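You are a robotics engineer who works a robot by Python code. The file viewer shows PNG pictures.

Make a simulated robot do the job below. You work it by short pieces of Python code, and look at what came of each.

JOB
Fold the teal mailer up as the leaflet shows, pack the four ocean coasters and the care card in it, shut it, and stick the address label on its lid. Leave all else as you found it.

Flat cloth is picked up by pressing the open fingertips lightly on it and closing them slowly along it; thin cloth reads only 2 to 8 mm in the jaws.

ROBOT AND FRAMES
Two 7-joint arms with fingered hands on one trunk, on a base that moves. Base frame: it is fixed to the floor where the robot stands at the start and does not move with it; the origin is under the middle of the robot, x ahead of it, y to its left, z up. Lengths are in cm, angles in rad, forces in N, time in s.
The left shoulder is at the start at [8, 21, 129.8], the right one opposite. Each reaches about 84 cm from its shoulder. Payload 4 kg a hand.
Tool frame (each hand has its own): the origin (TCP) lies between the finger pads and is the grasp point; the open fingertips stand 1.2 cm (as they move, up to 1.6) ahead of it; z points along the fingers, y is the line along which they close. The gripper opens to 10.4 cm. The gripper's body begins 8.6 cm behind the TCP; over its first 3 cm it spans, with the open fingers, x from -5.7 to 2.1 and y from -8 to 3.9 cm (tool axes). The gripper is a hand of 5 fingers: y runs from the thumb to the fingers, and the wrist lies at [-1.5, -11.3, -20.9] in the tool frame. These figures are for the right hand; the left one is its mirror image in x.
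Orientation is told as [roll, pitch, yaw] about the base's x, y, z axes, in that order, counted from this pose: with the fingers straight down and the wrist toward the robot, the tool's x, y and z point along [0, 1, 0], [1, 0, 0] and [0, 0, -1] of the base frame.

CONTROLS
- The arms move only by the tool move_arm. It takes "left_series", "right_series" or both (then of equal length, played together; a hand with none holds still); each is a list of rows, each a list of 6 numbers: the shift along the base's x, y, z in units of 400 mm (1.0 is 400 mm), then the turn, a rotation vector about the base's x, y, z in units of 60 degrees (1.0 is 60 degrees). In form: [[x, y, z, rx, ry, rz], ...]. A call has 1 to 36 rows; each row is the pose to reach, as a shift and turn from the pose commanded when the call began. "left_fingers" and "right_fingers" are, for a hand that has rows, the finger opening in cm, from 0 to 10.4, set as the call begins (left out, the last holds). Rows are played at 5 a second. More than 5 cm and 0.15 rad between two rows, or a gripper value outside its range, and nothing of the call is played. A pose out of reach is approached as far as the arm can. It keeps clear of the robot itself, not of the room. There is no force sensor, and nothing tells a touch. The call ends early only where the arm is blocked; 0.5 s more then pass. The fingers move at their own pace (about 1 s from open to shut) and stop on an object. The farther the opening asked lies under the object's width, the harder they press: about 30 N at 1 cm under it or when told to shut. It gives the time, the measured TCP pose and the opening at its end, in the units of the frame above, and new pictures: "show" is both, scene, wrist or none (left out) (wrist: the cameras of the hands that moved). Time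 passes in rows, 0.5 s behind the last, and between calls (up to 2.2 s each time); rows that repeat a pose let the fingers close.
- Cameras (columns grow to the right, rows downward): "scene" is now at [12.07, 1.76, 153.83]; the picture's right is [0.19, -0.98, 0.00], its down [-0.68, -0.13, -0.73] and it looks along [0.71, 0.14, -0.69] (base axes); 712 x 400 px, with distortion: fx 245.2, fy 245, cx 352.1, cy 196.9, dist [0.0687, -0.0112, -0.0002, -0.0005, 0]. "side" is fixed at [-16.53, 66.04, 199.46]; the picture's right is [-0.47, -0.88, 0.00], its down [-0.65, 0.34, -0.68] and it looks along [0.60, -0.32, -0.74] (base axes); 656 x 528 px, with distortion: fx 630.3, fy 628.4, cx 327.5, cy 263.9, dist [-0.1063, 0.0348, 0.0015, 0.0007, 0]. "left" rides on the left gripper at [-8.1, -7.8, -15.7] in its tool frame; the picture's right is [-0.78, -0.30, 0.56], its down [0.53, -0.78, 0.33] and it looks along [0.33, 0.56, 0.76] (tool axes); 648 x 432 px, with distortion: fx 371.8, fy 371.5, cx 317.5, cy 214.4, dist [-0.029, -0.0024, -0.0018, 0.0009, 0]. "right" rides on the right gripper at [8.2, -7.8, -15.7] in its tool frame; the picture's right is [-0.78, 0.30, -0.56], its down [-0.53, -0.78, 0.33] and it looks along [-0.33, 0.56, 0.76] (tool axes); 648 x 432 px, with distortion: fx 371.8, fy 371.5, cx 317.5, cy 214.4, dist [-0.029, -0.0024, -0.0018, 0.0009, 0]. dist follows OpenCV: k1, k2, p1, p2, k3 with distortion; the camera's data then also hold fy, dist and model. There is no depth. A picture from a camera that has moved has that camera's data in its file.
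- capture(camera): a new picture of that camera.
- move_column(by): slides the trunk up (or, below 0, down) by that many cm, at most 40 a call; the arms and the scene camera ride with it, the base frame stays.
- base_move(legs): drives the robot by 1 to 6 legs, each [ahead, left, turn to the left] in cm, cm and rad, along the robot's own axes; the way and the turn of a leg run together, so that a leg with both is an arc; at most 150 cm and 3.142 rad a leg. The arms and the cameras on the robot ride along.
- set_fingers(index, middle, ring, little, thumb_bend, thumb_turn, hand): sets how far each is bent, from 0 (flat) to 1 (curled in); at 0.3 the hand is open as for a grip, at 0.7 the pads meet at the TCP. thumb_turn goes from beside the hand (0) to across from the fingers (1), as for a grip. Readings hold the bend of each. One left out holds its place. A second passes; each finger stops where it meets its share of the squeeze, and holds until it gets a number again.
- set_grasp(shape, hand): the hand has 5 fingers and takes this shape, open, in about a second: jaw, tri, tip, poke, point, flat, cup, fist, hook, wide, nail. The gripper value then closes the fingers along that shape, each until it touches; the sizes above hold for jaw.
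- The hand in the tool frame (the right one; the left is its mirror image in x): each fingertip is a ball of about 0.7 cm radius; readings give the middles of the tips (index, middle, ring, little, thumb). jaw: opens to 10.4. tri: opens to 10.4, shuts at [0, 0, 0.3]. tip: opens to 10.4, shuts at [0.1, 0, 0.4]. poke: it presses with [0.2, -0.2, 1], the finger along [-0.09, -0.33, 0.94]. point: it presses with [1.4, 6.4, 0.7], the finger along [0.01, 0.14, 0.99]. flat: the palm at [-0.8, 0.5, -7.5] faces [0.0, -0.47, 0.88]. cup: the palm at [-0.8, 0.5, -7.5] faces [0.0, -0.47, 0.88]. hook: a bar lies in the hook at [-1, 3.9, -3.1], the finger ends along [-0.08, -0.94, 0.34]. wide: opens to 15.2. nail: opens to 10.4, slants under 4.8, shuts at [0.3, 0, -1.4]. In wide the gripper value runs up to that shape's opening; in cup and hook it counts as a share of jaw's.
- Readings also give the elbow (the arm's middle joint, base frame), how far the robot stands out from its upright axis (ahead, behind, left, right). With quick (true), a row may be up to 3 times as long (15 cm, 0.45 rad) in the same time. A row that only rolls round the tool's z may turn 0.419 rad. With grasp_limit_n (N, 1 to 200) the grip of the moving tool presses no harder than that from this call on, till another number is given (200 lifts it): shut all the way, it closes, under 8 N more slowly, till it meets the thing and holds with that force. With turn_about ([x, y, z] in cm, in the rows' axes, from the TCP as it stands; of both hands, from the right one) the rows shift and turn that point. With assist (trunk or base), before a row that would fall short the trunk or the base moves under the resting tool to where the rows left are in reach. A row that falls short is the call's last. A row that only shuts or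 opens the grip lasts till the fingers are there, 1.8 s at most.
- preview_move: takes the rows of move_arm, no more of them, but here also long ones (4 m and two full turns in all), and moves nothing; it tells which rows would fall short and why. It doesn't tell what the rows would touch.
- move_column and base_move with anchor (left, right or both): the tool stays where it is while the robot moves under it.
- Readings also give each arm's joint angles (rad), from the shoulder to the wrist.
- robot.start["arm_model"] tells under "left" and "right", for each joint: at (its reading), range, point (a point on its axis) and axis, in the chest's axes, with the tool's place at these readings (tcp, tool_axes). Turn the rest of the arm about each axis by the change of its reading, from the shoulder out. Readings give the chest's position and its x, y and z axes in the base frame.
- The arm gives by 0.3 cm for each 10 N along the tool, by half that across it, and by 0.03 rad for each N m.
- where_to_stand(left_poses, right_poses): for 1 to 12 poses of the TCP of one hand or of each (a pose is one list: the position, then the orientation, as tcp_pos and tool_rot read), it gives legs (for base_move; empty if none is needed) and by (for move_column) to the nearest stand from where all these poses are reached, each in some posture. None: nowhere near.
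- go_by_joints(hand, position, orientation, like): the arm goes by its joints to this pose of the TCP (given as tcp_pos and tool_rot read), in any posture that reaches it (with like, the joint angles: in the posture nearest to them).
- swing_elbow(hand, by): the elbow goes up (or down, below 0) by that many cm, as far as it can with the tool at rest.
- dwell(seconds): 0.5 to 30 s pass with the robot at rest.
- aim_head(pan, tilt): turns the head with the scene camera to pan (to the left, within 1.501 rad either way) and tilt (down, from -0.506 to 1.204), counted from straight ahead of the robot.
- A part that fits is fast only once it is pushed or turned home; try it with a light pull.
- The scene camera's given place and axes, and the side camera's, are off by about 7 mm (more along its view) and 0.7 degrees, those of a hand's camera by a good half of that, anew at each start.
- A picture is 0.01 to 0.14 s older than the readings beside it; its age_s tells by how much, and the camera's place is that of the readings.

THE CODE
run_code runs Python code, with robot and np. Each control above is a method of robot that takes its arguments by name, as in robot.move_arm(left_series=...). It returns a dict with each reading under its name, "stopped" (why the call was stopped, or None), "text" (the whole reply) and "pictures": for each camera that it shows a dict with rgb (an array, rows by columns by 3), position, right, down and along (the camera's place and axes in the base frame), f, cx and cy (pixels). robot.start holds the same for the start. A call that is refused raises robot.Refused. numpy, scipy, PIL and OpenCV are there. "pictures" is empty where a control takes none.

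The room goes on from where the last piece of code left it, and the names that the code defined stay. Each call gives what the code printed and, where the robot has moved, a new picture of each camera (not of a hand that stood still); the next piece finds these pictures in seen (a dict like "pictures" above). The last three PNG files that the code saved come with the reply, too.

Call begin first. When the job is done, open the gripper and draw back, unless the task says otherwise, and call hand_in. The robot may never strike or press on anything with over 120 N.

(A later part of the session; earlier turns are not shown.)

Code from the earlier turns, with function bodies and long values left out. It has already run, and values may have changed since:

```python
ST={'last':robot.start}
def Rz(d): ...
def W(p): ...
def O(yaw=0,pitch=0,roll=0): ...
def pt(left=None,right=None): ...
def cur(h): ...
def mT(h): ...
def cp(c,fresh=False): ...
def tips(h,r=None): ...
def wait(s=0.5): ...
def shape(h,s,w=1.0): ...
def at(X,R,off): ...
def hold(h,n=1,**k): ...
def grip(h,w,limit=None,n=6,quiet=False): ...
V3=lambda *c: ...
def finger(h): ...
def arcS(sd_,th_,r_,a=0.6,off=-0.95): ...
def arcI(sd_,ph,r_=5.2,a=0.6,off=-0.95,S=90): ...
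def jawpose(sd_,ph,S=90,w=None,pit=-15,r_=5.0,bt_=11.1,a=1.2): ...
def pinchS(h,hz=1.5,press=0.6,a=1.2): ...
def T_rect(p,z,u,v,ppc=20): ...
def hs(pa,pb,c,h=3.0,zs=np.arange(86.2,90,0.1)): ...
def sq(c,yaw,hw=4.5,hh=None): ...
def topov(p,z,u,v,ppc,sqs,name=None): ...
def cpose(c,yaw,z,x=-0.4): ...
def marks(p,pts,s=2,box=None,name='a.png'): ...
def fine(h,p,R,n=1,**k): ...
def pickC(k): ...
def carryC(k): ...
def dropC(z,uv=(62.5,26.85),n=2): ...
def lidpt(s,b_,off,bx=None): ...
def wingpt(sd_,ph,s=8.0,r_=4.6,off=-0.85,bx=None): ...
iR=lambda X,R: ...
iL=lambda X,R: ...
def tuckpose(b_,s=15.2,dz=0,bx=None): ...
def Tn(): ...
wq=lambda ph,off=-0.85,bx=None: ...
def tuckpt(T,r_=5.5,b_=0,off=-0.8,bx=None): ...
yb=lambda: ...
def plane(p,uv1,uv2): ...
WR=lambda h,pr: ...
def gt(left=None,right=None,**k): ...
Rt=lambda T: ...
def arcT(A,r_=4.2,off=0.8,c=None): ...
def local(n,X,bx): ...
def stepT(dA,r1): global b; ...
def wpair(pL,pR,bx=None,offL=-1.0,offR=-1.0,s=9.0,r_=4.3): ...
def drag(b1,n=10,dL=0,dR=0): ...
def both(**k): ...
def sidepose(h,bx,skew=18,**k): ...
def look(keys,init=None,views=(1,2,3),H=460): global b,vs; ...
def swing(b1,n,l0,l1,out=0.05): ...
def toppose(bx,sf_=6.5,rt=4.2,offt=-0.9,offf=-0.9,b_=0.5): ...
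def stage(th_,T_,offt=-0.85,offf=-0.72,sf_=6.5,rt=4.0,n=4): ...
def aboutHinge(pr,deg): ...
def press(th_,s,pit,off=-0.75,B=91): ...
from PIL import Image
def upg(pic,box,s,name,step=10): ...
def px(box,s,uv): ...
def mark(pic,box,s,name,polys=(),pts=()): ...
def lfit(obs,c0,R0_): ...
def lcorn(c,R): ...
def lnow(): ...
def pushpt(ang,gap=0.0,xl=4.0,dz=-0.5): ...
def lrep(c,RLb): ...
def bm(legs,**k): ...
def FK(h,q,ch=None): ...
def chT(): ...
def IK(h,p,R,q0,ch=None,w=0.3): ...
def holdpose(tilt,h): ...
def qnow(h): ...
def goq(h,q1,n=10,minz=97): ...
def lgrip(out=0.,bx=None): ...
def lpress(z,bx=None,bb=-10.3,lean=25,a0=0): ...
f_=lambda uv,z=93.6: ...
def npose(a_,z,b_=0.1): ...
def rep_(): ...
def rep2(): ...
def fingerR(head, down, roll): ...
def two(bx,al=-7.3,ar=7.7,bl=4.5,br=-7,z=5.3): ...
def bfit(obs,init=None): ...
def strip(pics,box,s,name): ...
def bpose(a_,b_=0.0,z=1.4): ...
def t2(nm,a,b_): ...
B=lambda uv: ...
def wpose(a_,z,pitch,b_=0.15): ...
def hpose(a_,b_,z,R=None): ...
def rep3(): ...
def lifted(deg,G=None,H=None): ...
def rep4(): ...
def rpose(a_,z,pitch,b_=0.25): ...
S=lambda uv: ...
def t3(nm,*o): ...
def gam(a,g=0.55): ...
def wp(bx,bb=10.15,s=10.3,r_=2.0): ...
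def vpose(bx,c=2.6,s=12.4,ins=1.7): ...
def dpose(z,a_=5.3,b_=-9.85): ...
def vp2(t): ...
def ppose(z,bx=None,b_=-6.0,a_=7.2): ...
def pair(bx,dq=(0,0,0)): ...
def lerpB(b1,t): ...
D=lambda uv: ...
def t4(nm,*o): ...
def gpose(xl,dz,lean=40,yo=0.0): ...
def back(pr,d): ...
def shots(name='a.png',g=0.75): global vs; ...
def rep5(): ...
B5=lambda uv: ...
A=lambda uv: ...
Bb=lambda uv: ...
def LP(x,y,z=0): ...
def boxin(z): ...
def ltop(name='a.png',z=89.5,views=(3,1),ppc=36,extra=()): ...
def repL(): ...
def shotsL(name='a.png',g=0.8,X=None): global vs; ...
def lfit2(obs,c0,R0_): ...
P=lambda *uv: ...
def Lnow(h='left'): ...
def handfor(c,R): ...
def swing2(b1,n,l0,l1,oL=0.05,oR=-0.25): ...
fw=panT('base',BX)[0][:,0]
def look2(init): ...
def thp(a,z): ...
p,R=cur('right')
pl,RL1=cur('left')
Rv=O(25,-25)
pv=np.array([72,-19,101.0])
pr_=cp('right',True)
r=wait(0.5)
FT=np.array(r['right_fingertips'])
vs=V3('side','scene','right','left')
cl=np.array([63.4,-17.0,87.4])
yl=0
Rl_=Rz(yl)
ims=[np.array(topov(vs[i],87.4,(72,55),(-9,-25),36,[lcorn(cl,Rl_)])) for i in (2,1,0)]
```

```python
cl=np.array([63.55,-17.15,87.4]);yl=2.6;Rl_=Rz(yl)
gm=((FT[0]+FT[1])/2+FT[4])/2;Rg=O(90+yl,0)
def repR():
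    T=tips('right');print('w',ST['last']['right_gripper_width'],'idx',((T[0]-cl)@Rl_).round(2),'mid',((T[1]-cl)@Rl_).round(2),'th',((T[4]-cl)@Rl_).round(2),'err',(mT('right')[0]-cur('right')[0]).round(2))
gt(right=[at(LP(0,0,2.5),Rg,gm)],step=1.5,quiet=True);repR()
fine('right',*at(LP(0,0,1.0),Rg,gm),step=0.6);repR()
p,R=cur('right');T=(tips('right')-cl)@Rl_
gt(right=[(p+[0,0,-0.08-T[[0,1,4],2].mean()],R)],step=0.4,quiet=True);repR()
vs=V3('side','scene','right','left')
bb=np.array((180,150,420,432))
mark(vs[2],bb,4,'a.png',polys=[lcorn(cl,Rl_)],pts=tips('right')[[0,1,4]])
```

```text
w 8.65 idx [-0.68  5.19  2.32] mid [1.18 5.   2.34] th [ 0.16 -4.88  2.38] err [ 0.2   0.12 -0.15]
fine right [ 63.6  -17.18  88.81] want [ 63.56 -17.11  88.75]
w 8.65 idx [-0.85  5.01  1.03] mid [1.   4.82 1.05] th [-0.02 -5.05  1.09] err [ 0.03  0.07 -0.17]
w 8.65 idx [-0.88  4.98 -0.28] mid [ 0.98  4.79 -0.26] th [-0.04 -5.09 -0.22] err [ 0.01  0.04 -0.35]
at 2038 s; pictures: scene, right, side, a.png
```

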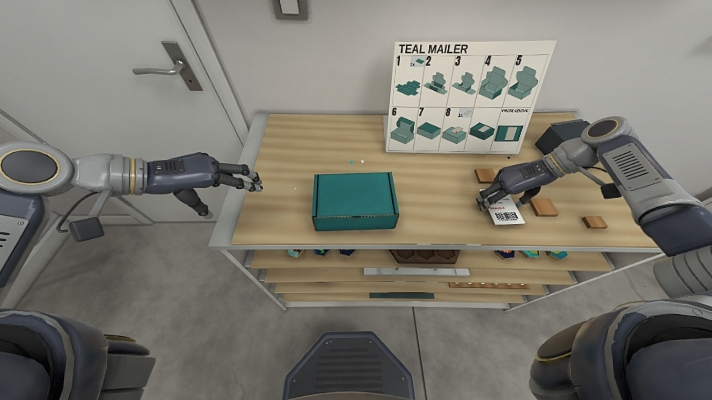

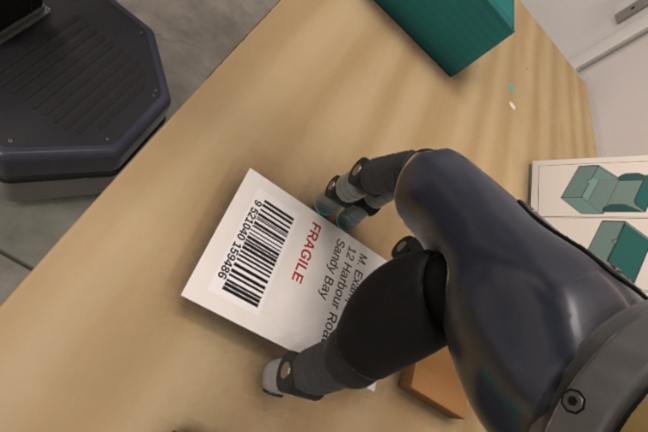

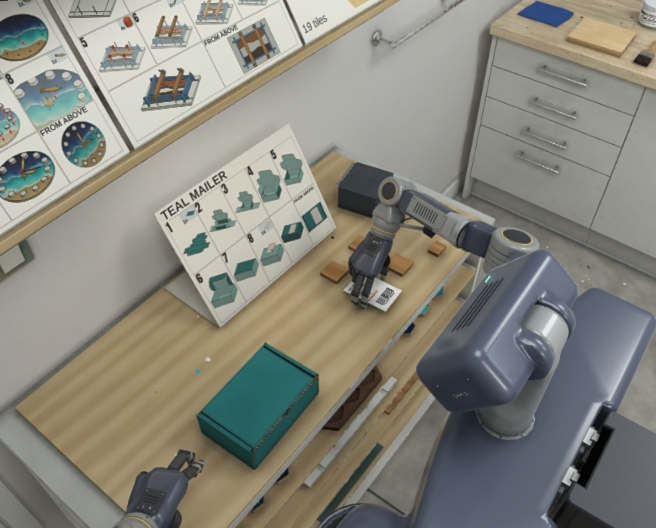

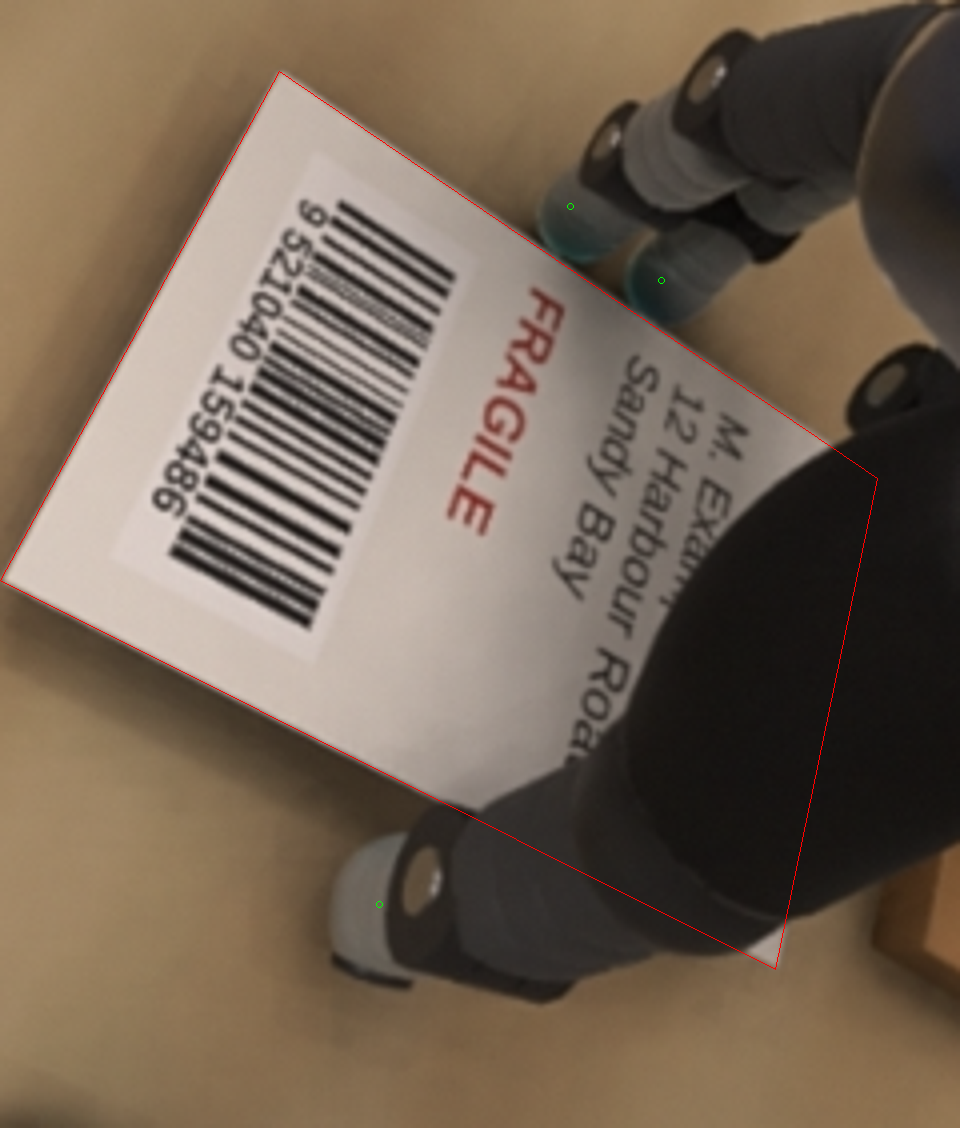

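```python
p,R=cur('right')
gt(right=[(p+[0,0.05,0.12],R)],quiet=True);repR()
r=grip('right',7.1,limit=3,n=10,quiet=True);repR();print(ST['last']['right_fingertips'])
vs=V3('side','scene','right','left')
bb=np.array((160,150,420,432))
mark(vs[2],bb,4,'a.png',polys=[lcorn(cl,Rl_)],pts=tips('right')[[0,1,4]])
```

```text
w 8.65 idx [-0.99  5.01 -0.1 ] mid [ 0.87  4.82 -0.08] th [-0.15 -5.05 -0.02] err [-0.1   0.01 -0.28]
w 7.21 idx [-0.95  4.21 -0.13] mid [ 0.82  4.08 -0.07] th [-0.08 -4.53  0.03] err [-0.1   0.01 -0.29]
[[0.88, 4.24, 0.42], [-0.89, 4.13, 0.35], [-2.5, -0.68, -5.53], [-3.63, -0.85, -6.14], [-0.04, -4.49, 0.25]]
at 2041 s; pictures: scene, right, side, a.png
```

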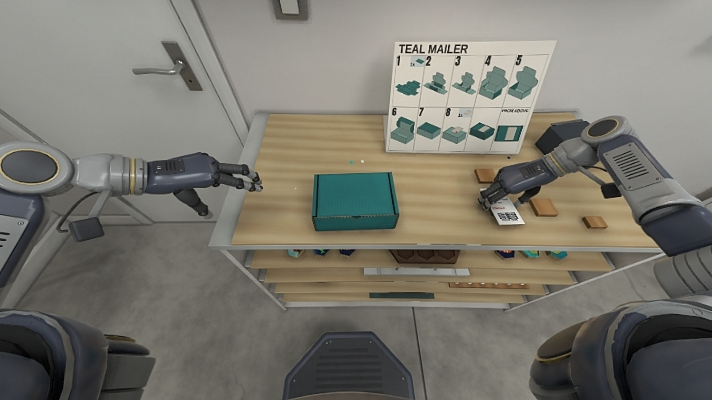

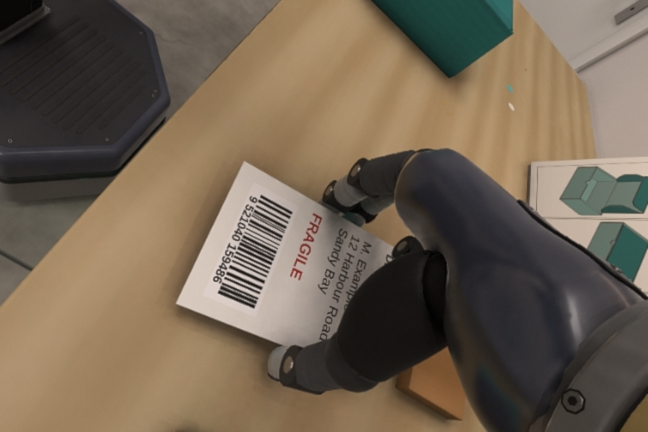

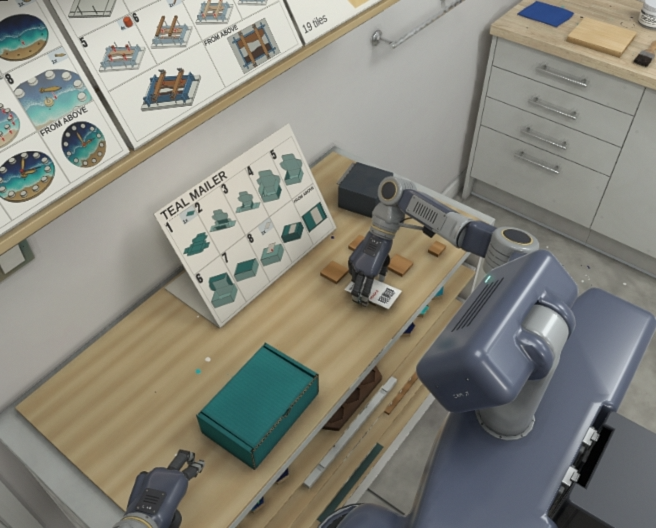

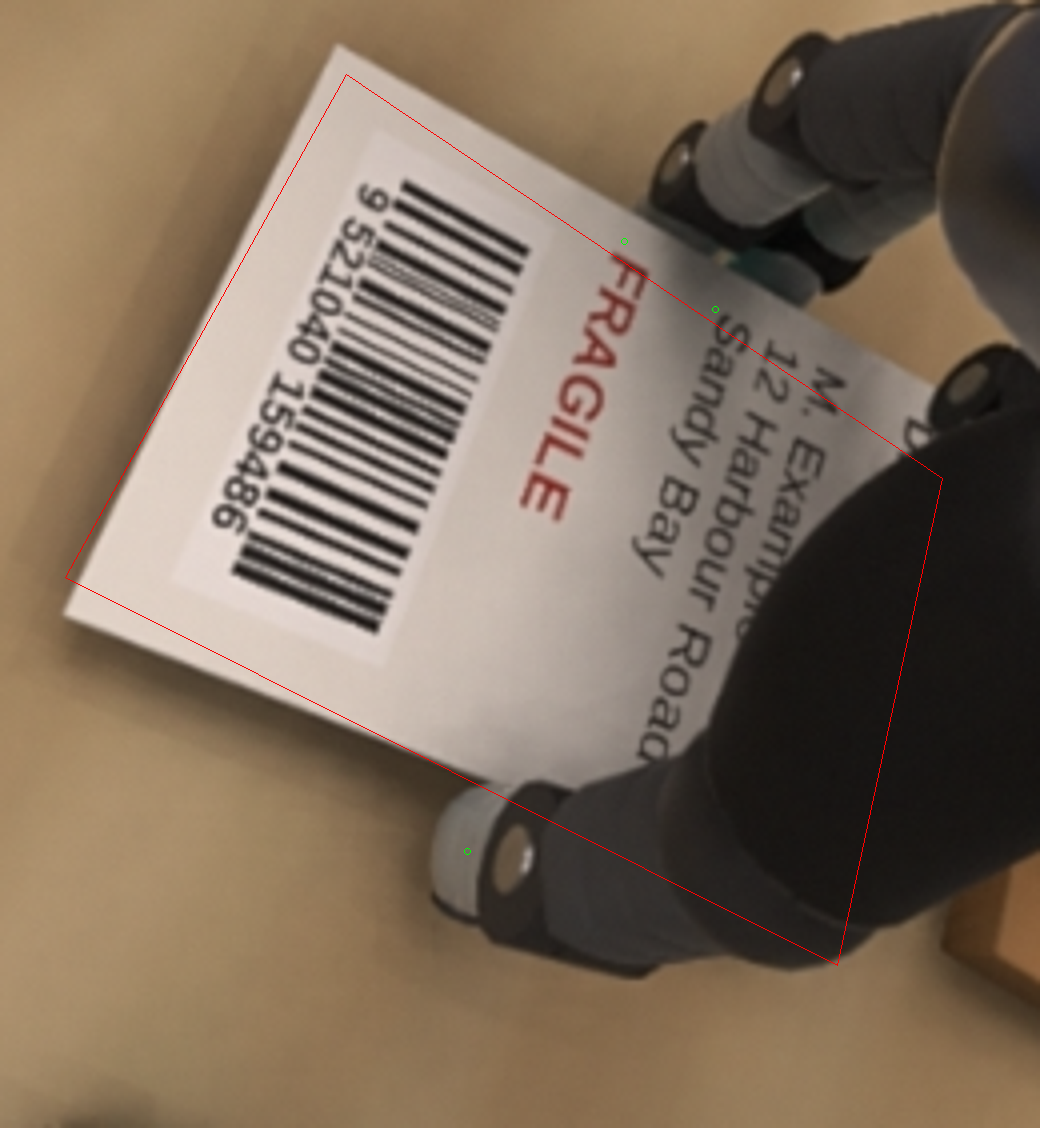

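```python
P=lambda *uv:px(bb,4,uv)
obs=[(vs[2],'BL',P(337,44)),(vs[2],'BR',P(62,612)),(vs[2],'L',P(935,385)),(vs[2],'L',P(640,213)),(vs[2],'R',P(485,780)),(vs[2],'R',P(300,706))]
c2,R2=lfit2(obs,cl,Rl_)
print(((tips('right')-c2)@R2).round(2)); print(np.array(lcorn(c2,R2)).round(2))
mark(vs[2],bb,4,'a.png',polys=[lcorn(c2,R2)],pts=tips('right')[[0,1,4]])
mark(vs[0],np.array((335,260,410,320)),12,'b.png',polys=[lcorn(c2,R2)],pts=tips('right')[[0,1,4]])
```

```text
fit res 0.031 c [ 63.38 -17.12  88.16] ypr [ 6.8 -2.5  8.3]
[[-0.51  4.04 -1.47]
 [ 1.25  3.79 -1.45]
 [ 2.75 -0.24  5.01]
 [ 3.89 -0.42  5.6 ]
 [-0.28 -4.62 -0.06]]
[[ 68.56 -12.72  88.95]
 [ 69.5  -20.18  87.86]
 [ 58.19 -21.53  87.36]
 [ 57.25 -14.06  88.46]]
at 2041 s; pictures: a.png, b.png
```

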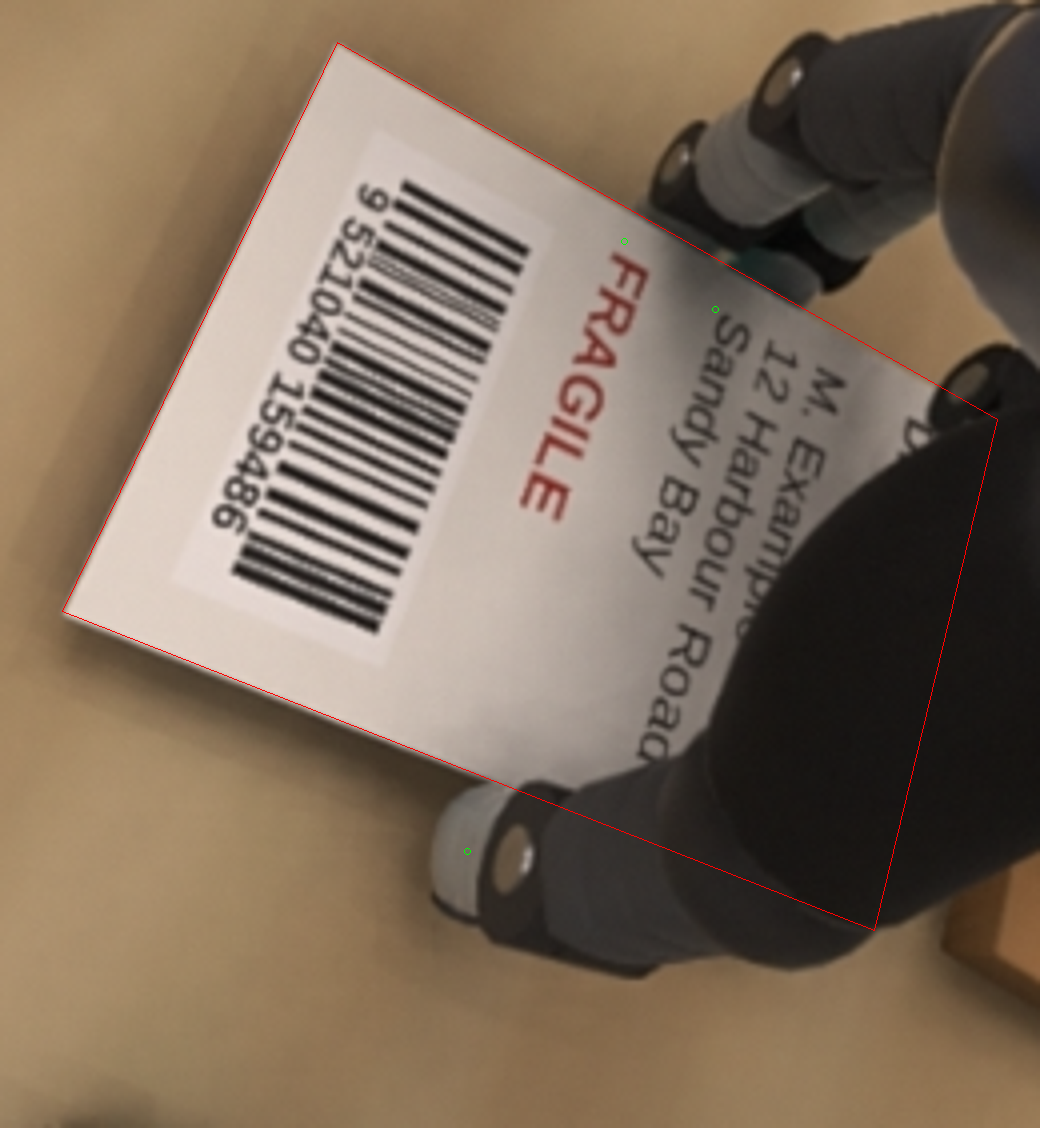

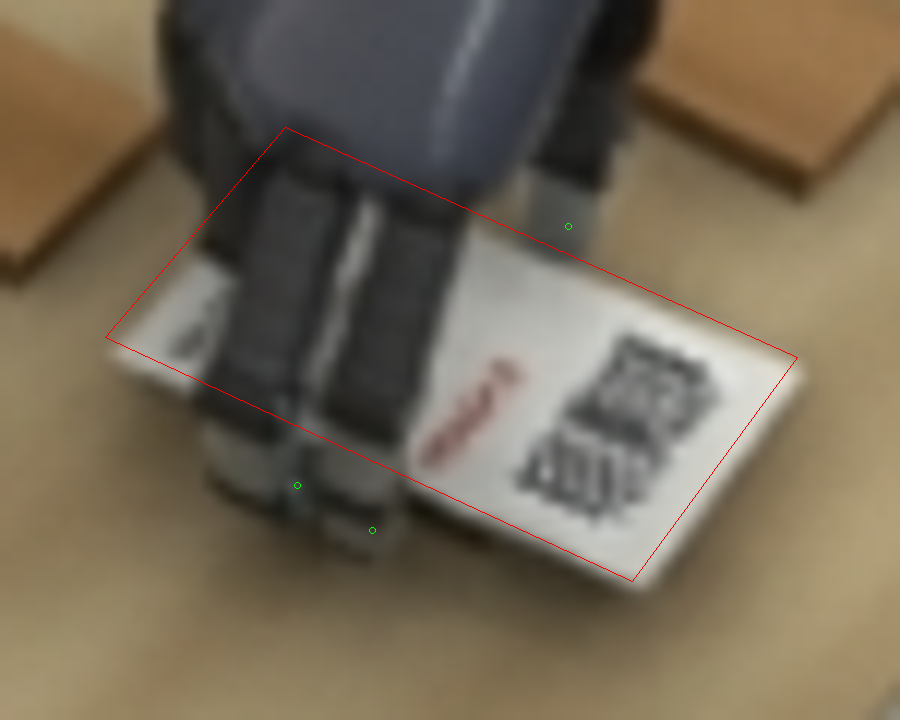

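```python
pR_,RR_=mT('right');LinH=(RR_.T@(c2-pR_),RR_.T@R2);ref=vs[2]
p,R=cur('right')
gt(right=[(p+[0,0,1.0],R)],step=0.5,quiet=True);wait(2.0)
vs=V3('side','scene','right','left');print(ST['last']['right_gripper_width'])
a=np.array(Image.fromarray(ref['rgb']).crop(tuple(bb)).resize((780,846),Image.BICUBIC));c=np.array(Image.fromarray(vs[2]['rgb']).crop(tuple(bb)).resize((780,846),Image.BICUBIC))
Image.fromarray(np.hstack([c,np.dstack([a[...,1],c[...,1],c[...,1]])])).save('a.png')
```

```text
7.21
at 2044 s; pictures: scene, right, side, a.png
```

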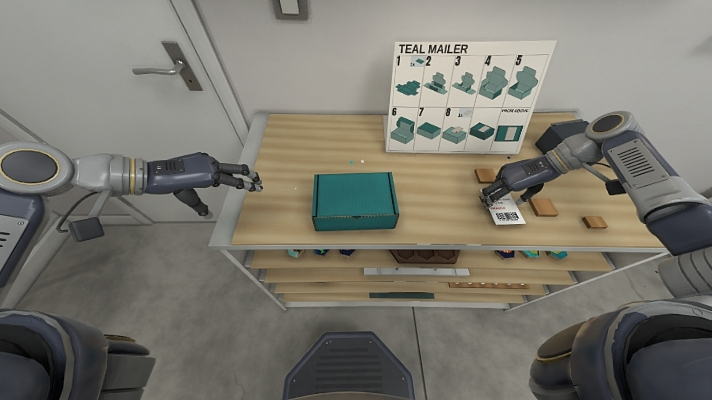

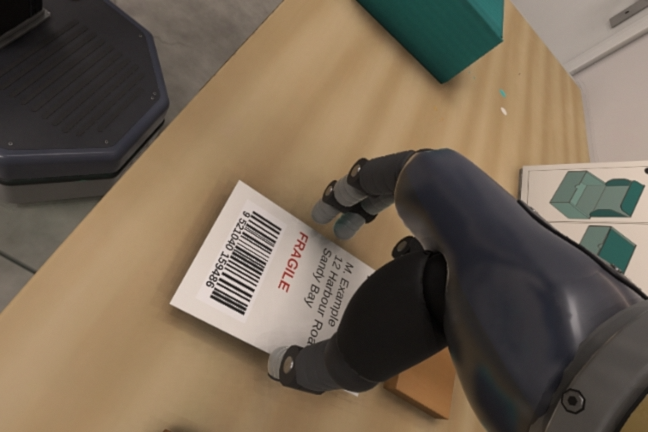

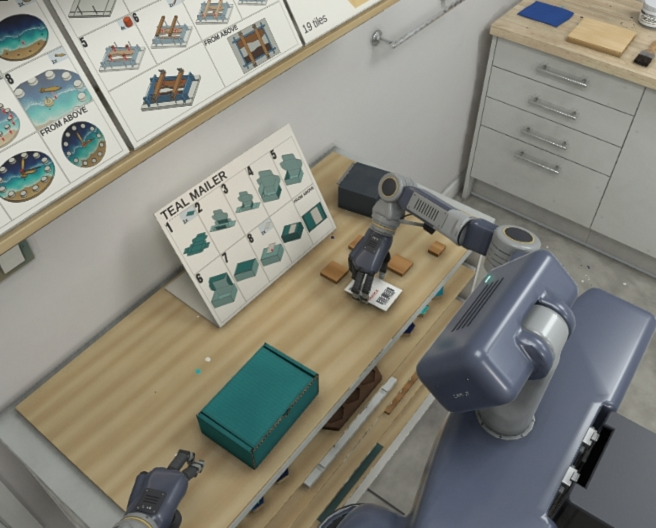

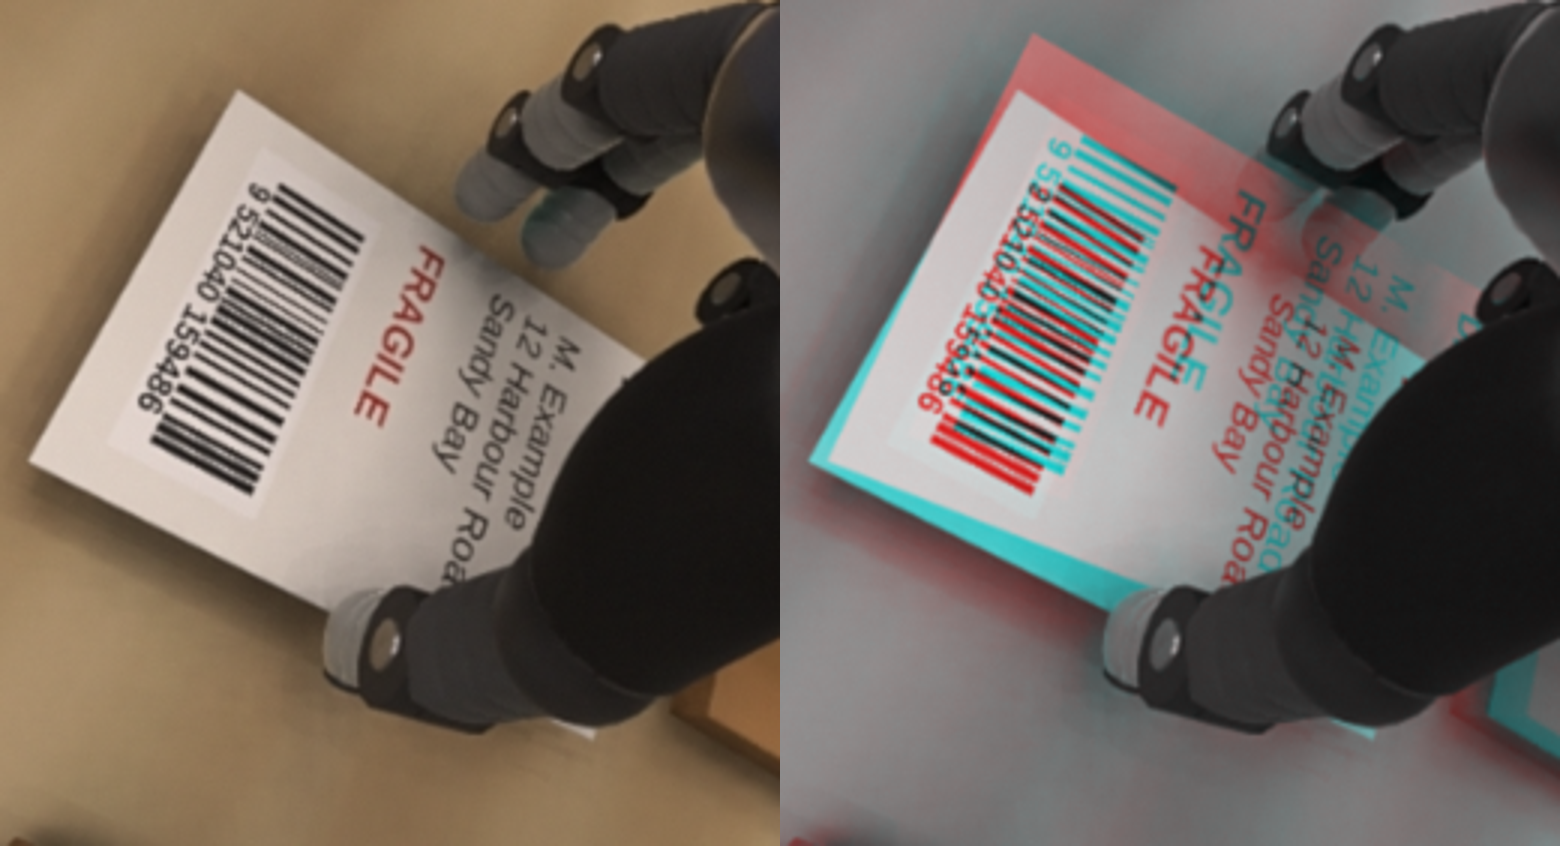

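```python
grip('right',8.6,n=4,quiet=True)
vs=V3('side','scene','right','left')
ims=[np.array(topov(vs[i],87.4,(72,55),(-9,-25),36,[lcorn(cl,Rl_)])) for i in (2,1,0)]
Image.fromarray(np.hstack(ims)).save('a.png');repR()
```

```text
w 8.65 idx [-0.84  5.14  1.02] mid [0.93 5.11 1.12] th [-0.03 -4.87  1.17] err [ 0.02  0.17 -0.16]
at 2045 s; pictures: scene, right, side, a.png
```

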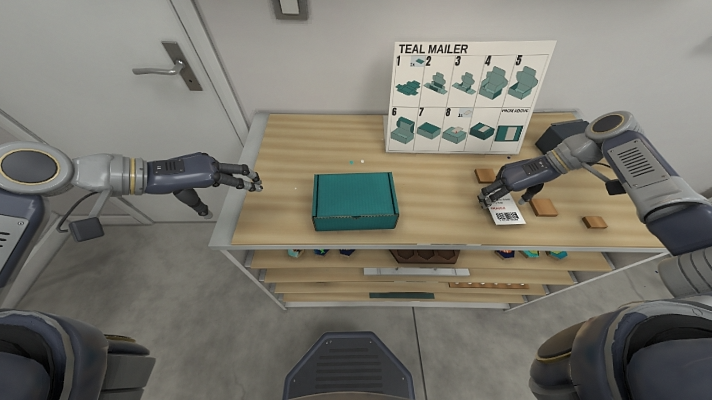

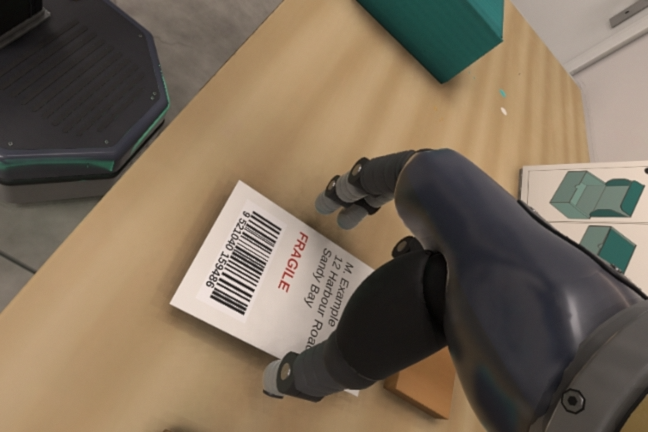

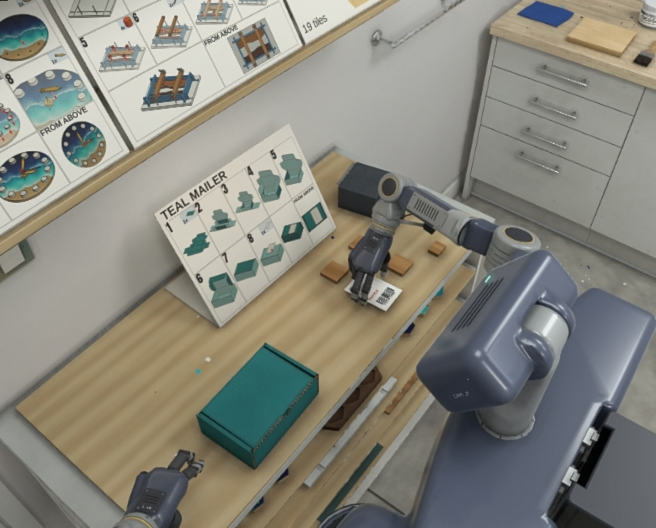

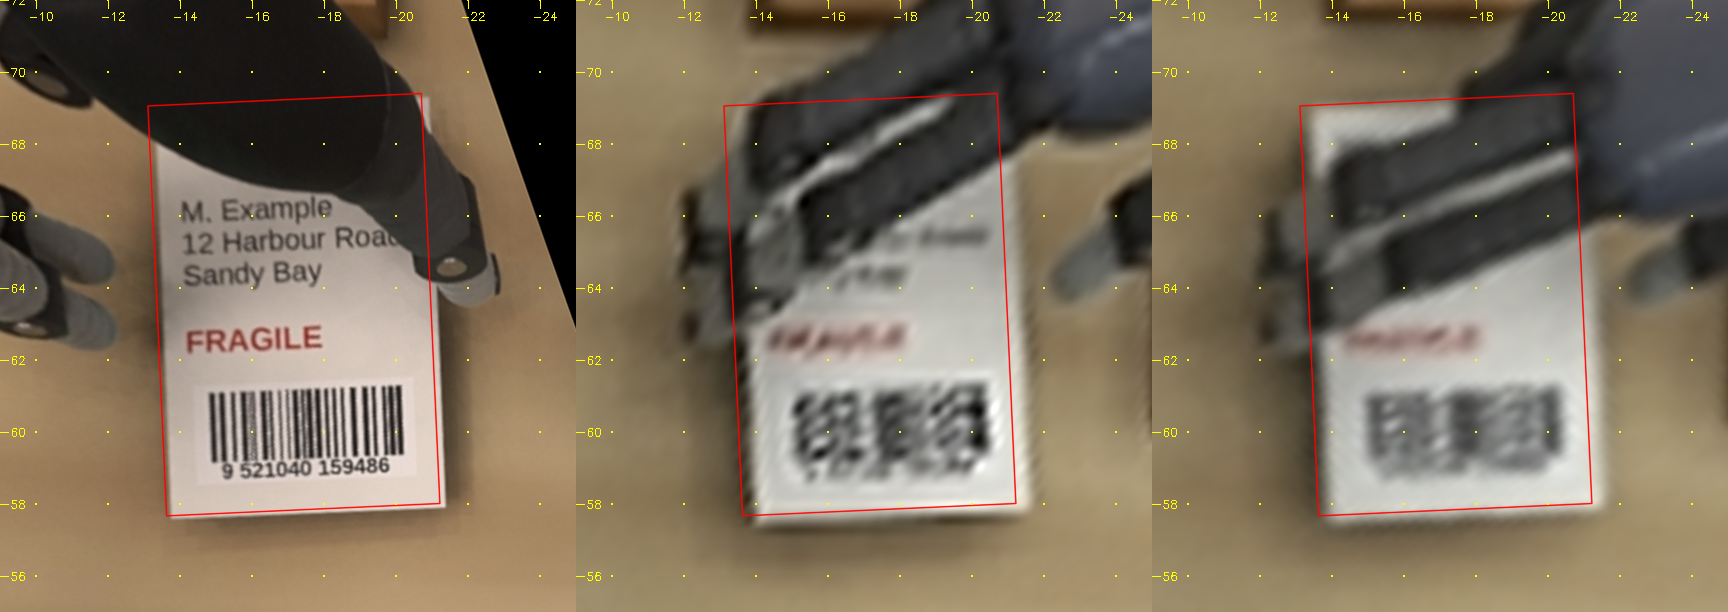

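```python
cl=np.array([63.45,-17.33,87.4]);yl=2.3;Rl_=Rz(yl)
Rg=O(90+yl,-1.5)
p_,R_=at(LP(0,0,-0.33),Rg,gm)
gt(right=[(p_+[0,-0.08,0.2],R_)],step=0.4,quiet=True);repR()
hold('right',1,quiet=True);repR()
```

```text
w 8.65 idx [-0.86  5.17 -0.26] mid [ 0.91  5.15 -0.15] th [ 0.01 -4.84 -0.36] err [ 0.02  0.2  -0.21]
w 8.65 idx [-0.87  5.17 -0.26] mid [ 0.9   5.15 -0.15] th [ 0.01 -4.84 -0.34] err [ 0.02  0.2  -0.2 ]
at 2047 s; pictures: scene, right, side
```

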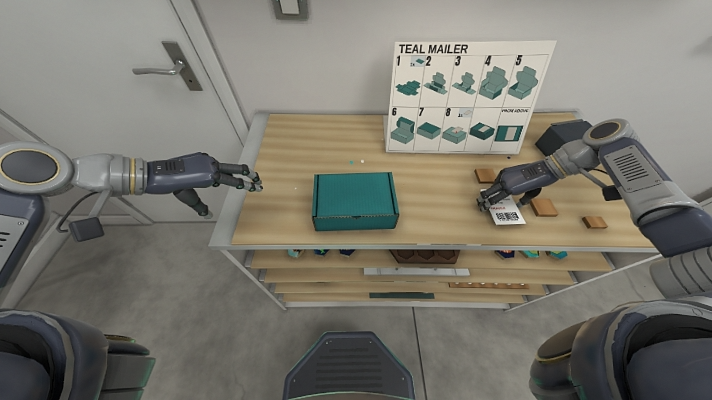

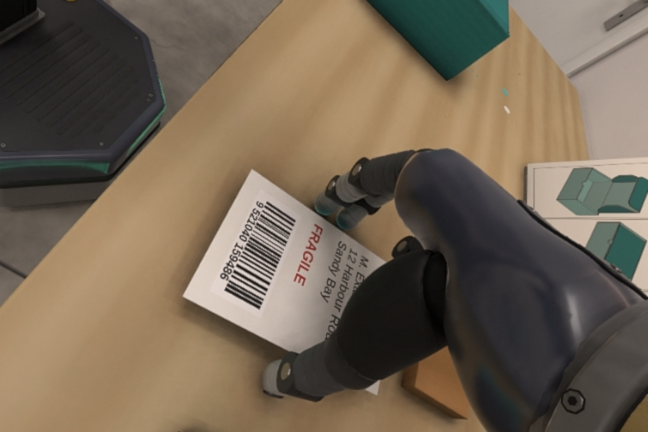

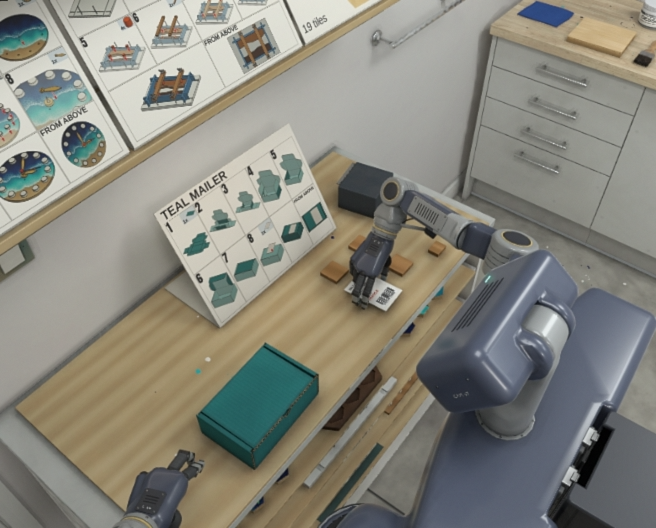

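```python
p,R=cur('right')
gt(right=[(p+[0,-0.08,-0.05],R)],quiet=True);repR()
r=grip('right',6.4,limit=4,n=12,quiet=True);repR();print(ST['last']['right_fingertips'])
vs=V3('side','scene','right','left')
mark(vs[2],bb,4,'a.png',polys=[lcorn(cl,Rl_)],pts=tips('right')[[0,1,4]])
```

```text
w 8.65 idx [-0.87  5.14 -0.29] mid [ 0.9   5.12 -0.18] th [ 0.01 -4.87 -0.37] err [ 0.02  0.25 -0.18]
w 6.33 idx [-0.82  3.95 -0.3 ] mid [ 0.92  3.73 -0.18] th [ 0.05 -4.23 -0.37] err [ 0.03  0.07 -0.15]
[[0.87, 4.0, 0.41], [-0.87, 3.79, 0.29], [-2.59, -0.71, -5.73], [-3.62, -0.74, -6.28], [0.0, -4.17, 0.3]]
at 2050 s; pictures: scene, right, side, a.png
```

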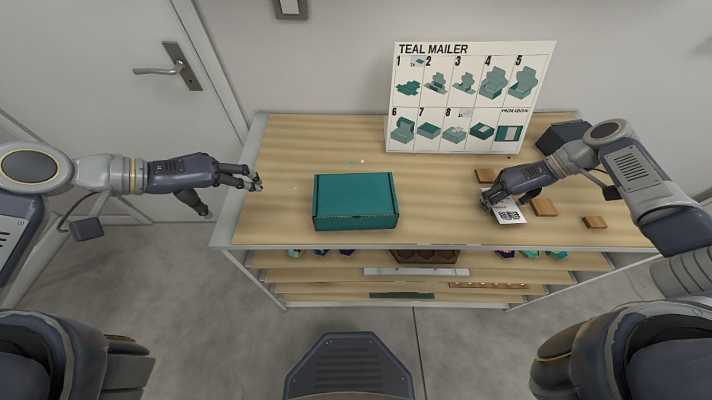

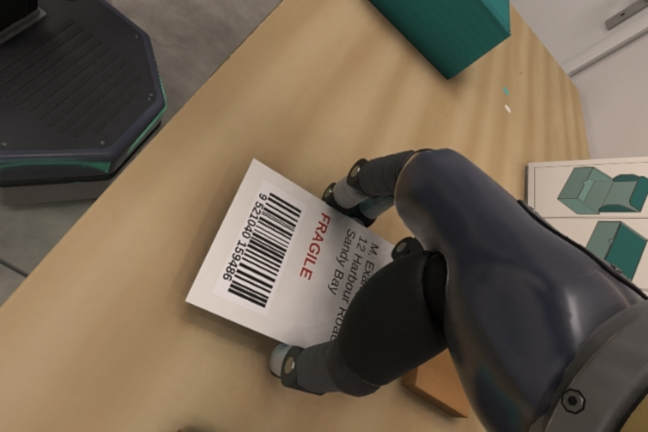

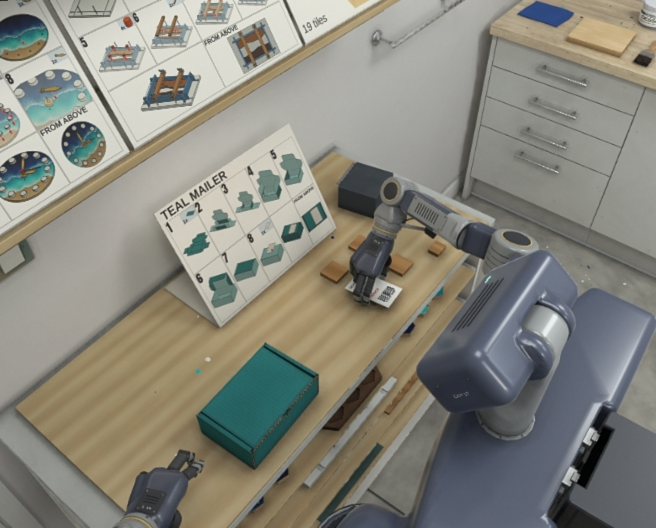

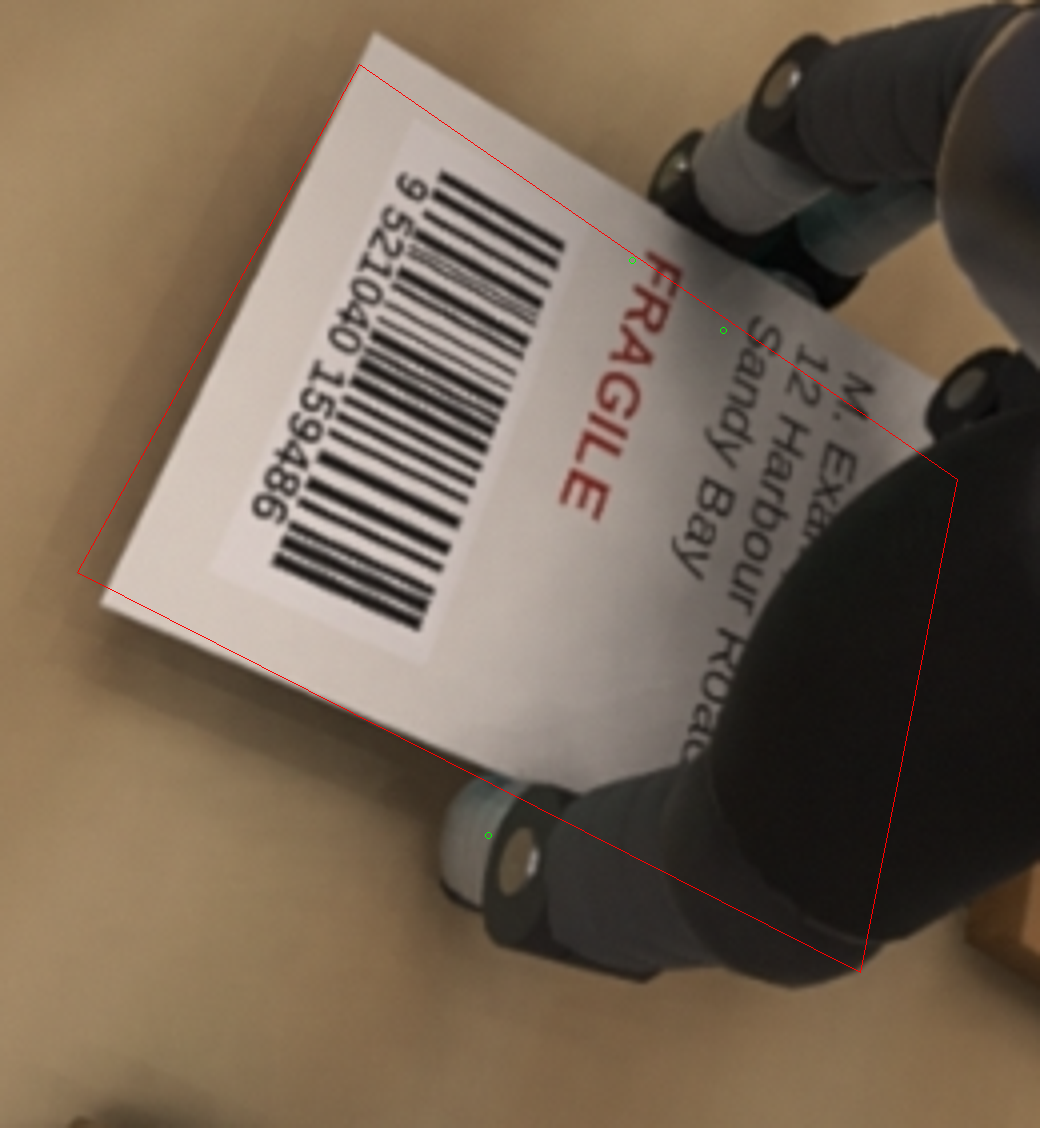

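```python
obs=[(vs[2],'BL',P(375,31)),(vs[2],'BR',P(99,603)),(vs[2],'L',P(935,381)),(vs[2],'L',P(648,200)),(vs[2],'R',P(490,772)),(vs[2],'R',P(300,691))]
c2,R2=lfit2(obs,cl,Rl_)
print(((tips('right')-c2)@R2).round(2)); print(np.array(lcorn(c2,R2)).round(2))
pR_,RR_=mT('right');LinH=(RR_.T@(c2-pR_),RR_.T@R2);ref=vs[2]
p,R=cur('right')
gt(right=[(p+[0,0,1.0],R)],step=0.5,quiet=True);wait(2.5)
def cmpref():
    global vs
    vs=V3('side','scene','right','left');print(ST['last']['right_gripper_width'])
    a=np.array(Image.fromarray(ref['rgb']).crop(tuple(bb)).resize((780,846),Image.BICUBIC));c=np.array(Image.fromarray(vs[2]['rgb']).crop(tuple(bb)).resize((780,846),Image.BICUBIC))
    Image.fromarray(np.hstack([c,np.dstack([a[...,1],c[...,1],c[...,1]])])).save('a.png')
cmpref()
```

```text
fit res 0.013 c [ 63.43 -17.4   88.53] ypr [ 5.7 -0.9  4.4]
[[-0.58  3.93 -1.73]
 [ 1.14  3.62 -1.61]
 [ 2.66 -0.64  4.63]
 [ 3.69 -0.7   5.18]
 [-0.2  -4.26 -1.18]]
[[ 68.72 -13.06  88.91]
 [ 69.48 -20.6   88.33]
 [ 58.14 -21.73  88.15]
 [ 57.38 -14.19  88.73]]
6.33
at 2053 s; pictures: scene, right, side, a.png
```

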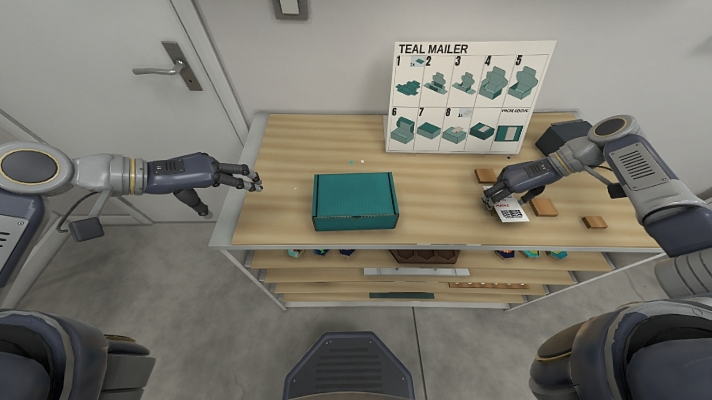

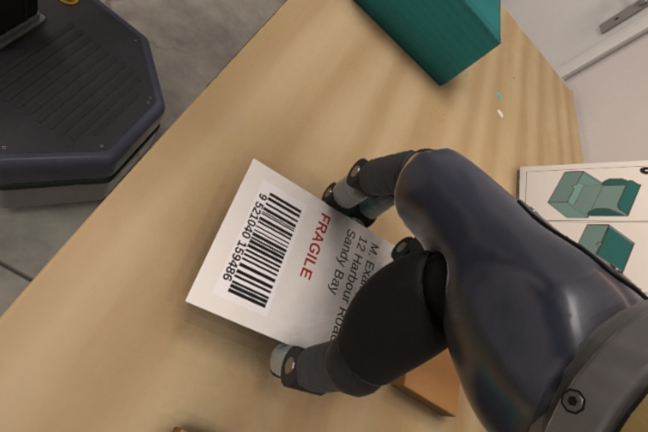

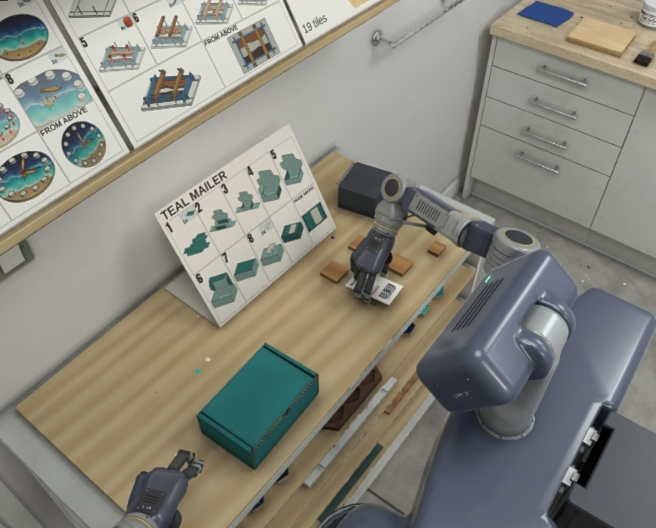

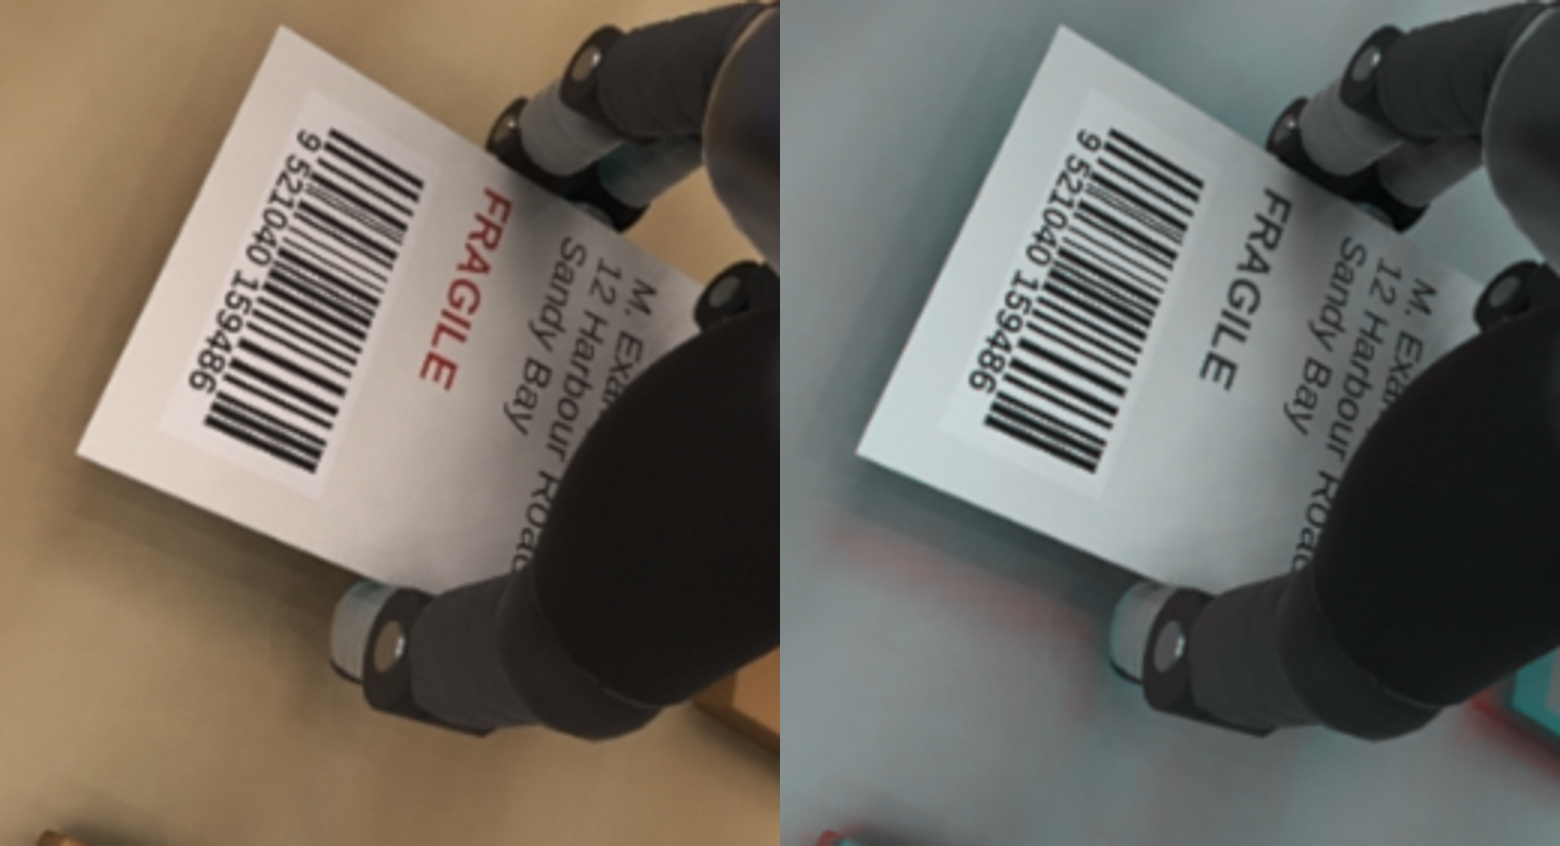

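```python
repR();hp0=mT('right');shots_=[]
for w_ in (6.9,7.3,7.7,8.5):
    grip('right',w_,n=2,quiet=True);q_=cp('right',True);print(ST['last']['right_gripper_width'],ST['last']['right_fingertips'][0],ST['last']['right_fingertips'][1],ST['last']['right_fingertips'][4])
    shots_.append(np.array(Image.fromarray(q_['rgb']).crop(tuple(bb)).resize((480,520),Image.BICUBIC)))
Image.fromarray(np.hstack(shots_)).save('b.png')
vs=V3('side','scene','right','left')
ims=[np.array(topov(vs[i],87.4,(72,55),(-9,-25),36,[lcorn(cl,Rl_)])) for i in (2,1,0)]
Image.fromarray(np.hstack(ims)).save('a.png');repR()
```

```text
w 6.33 idx [-0.92  3.92  0.67] mid [0.82 3.7  0.79] th [-0.04 -4.25  0.57] err [-0.06  0.04 -0.19]
6.73 [0.9, 4.2, 0.43] [-0.91, 4.1, 0.41] [-0.03, -4.39, 0.23]
7.45 [0.92, 4.29, 0.45] [-0.89, 4.25, 0.44] [-0.19, -4.31, 0.22]
7.88 [0.9, 4.53, 0.4] [-0.98, 4.54, 0.35] [-0.03, -4.58, 0.29]
8.62 [0.85, 4.91, 0.4] [-0.89, 4.86, 0.35] [-0.04, -5.01, 0.22]
w 8.62 idx [-0.9   4.83  0.7 ] mid [0.84 4.78 0.76] th [-0.   -5.09  0.63] err [-0.06  0.04 -0.19]
at 2057 s; pictures: scene, right, side, b.png, a.png
```

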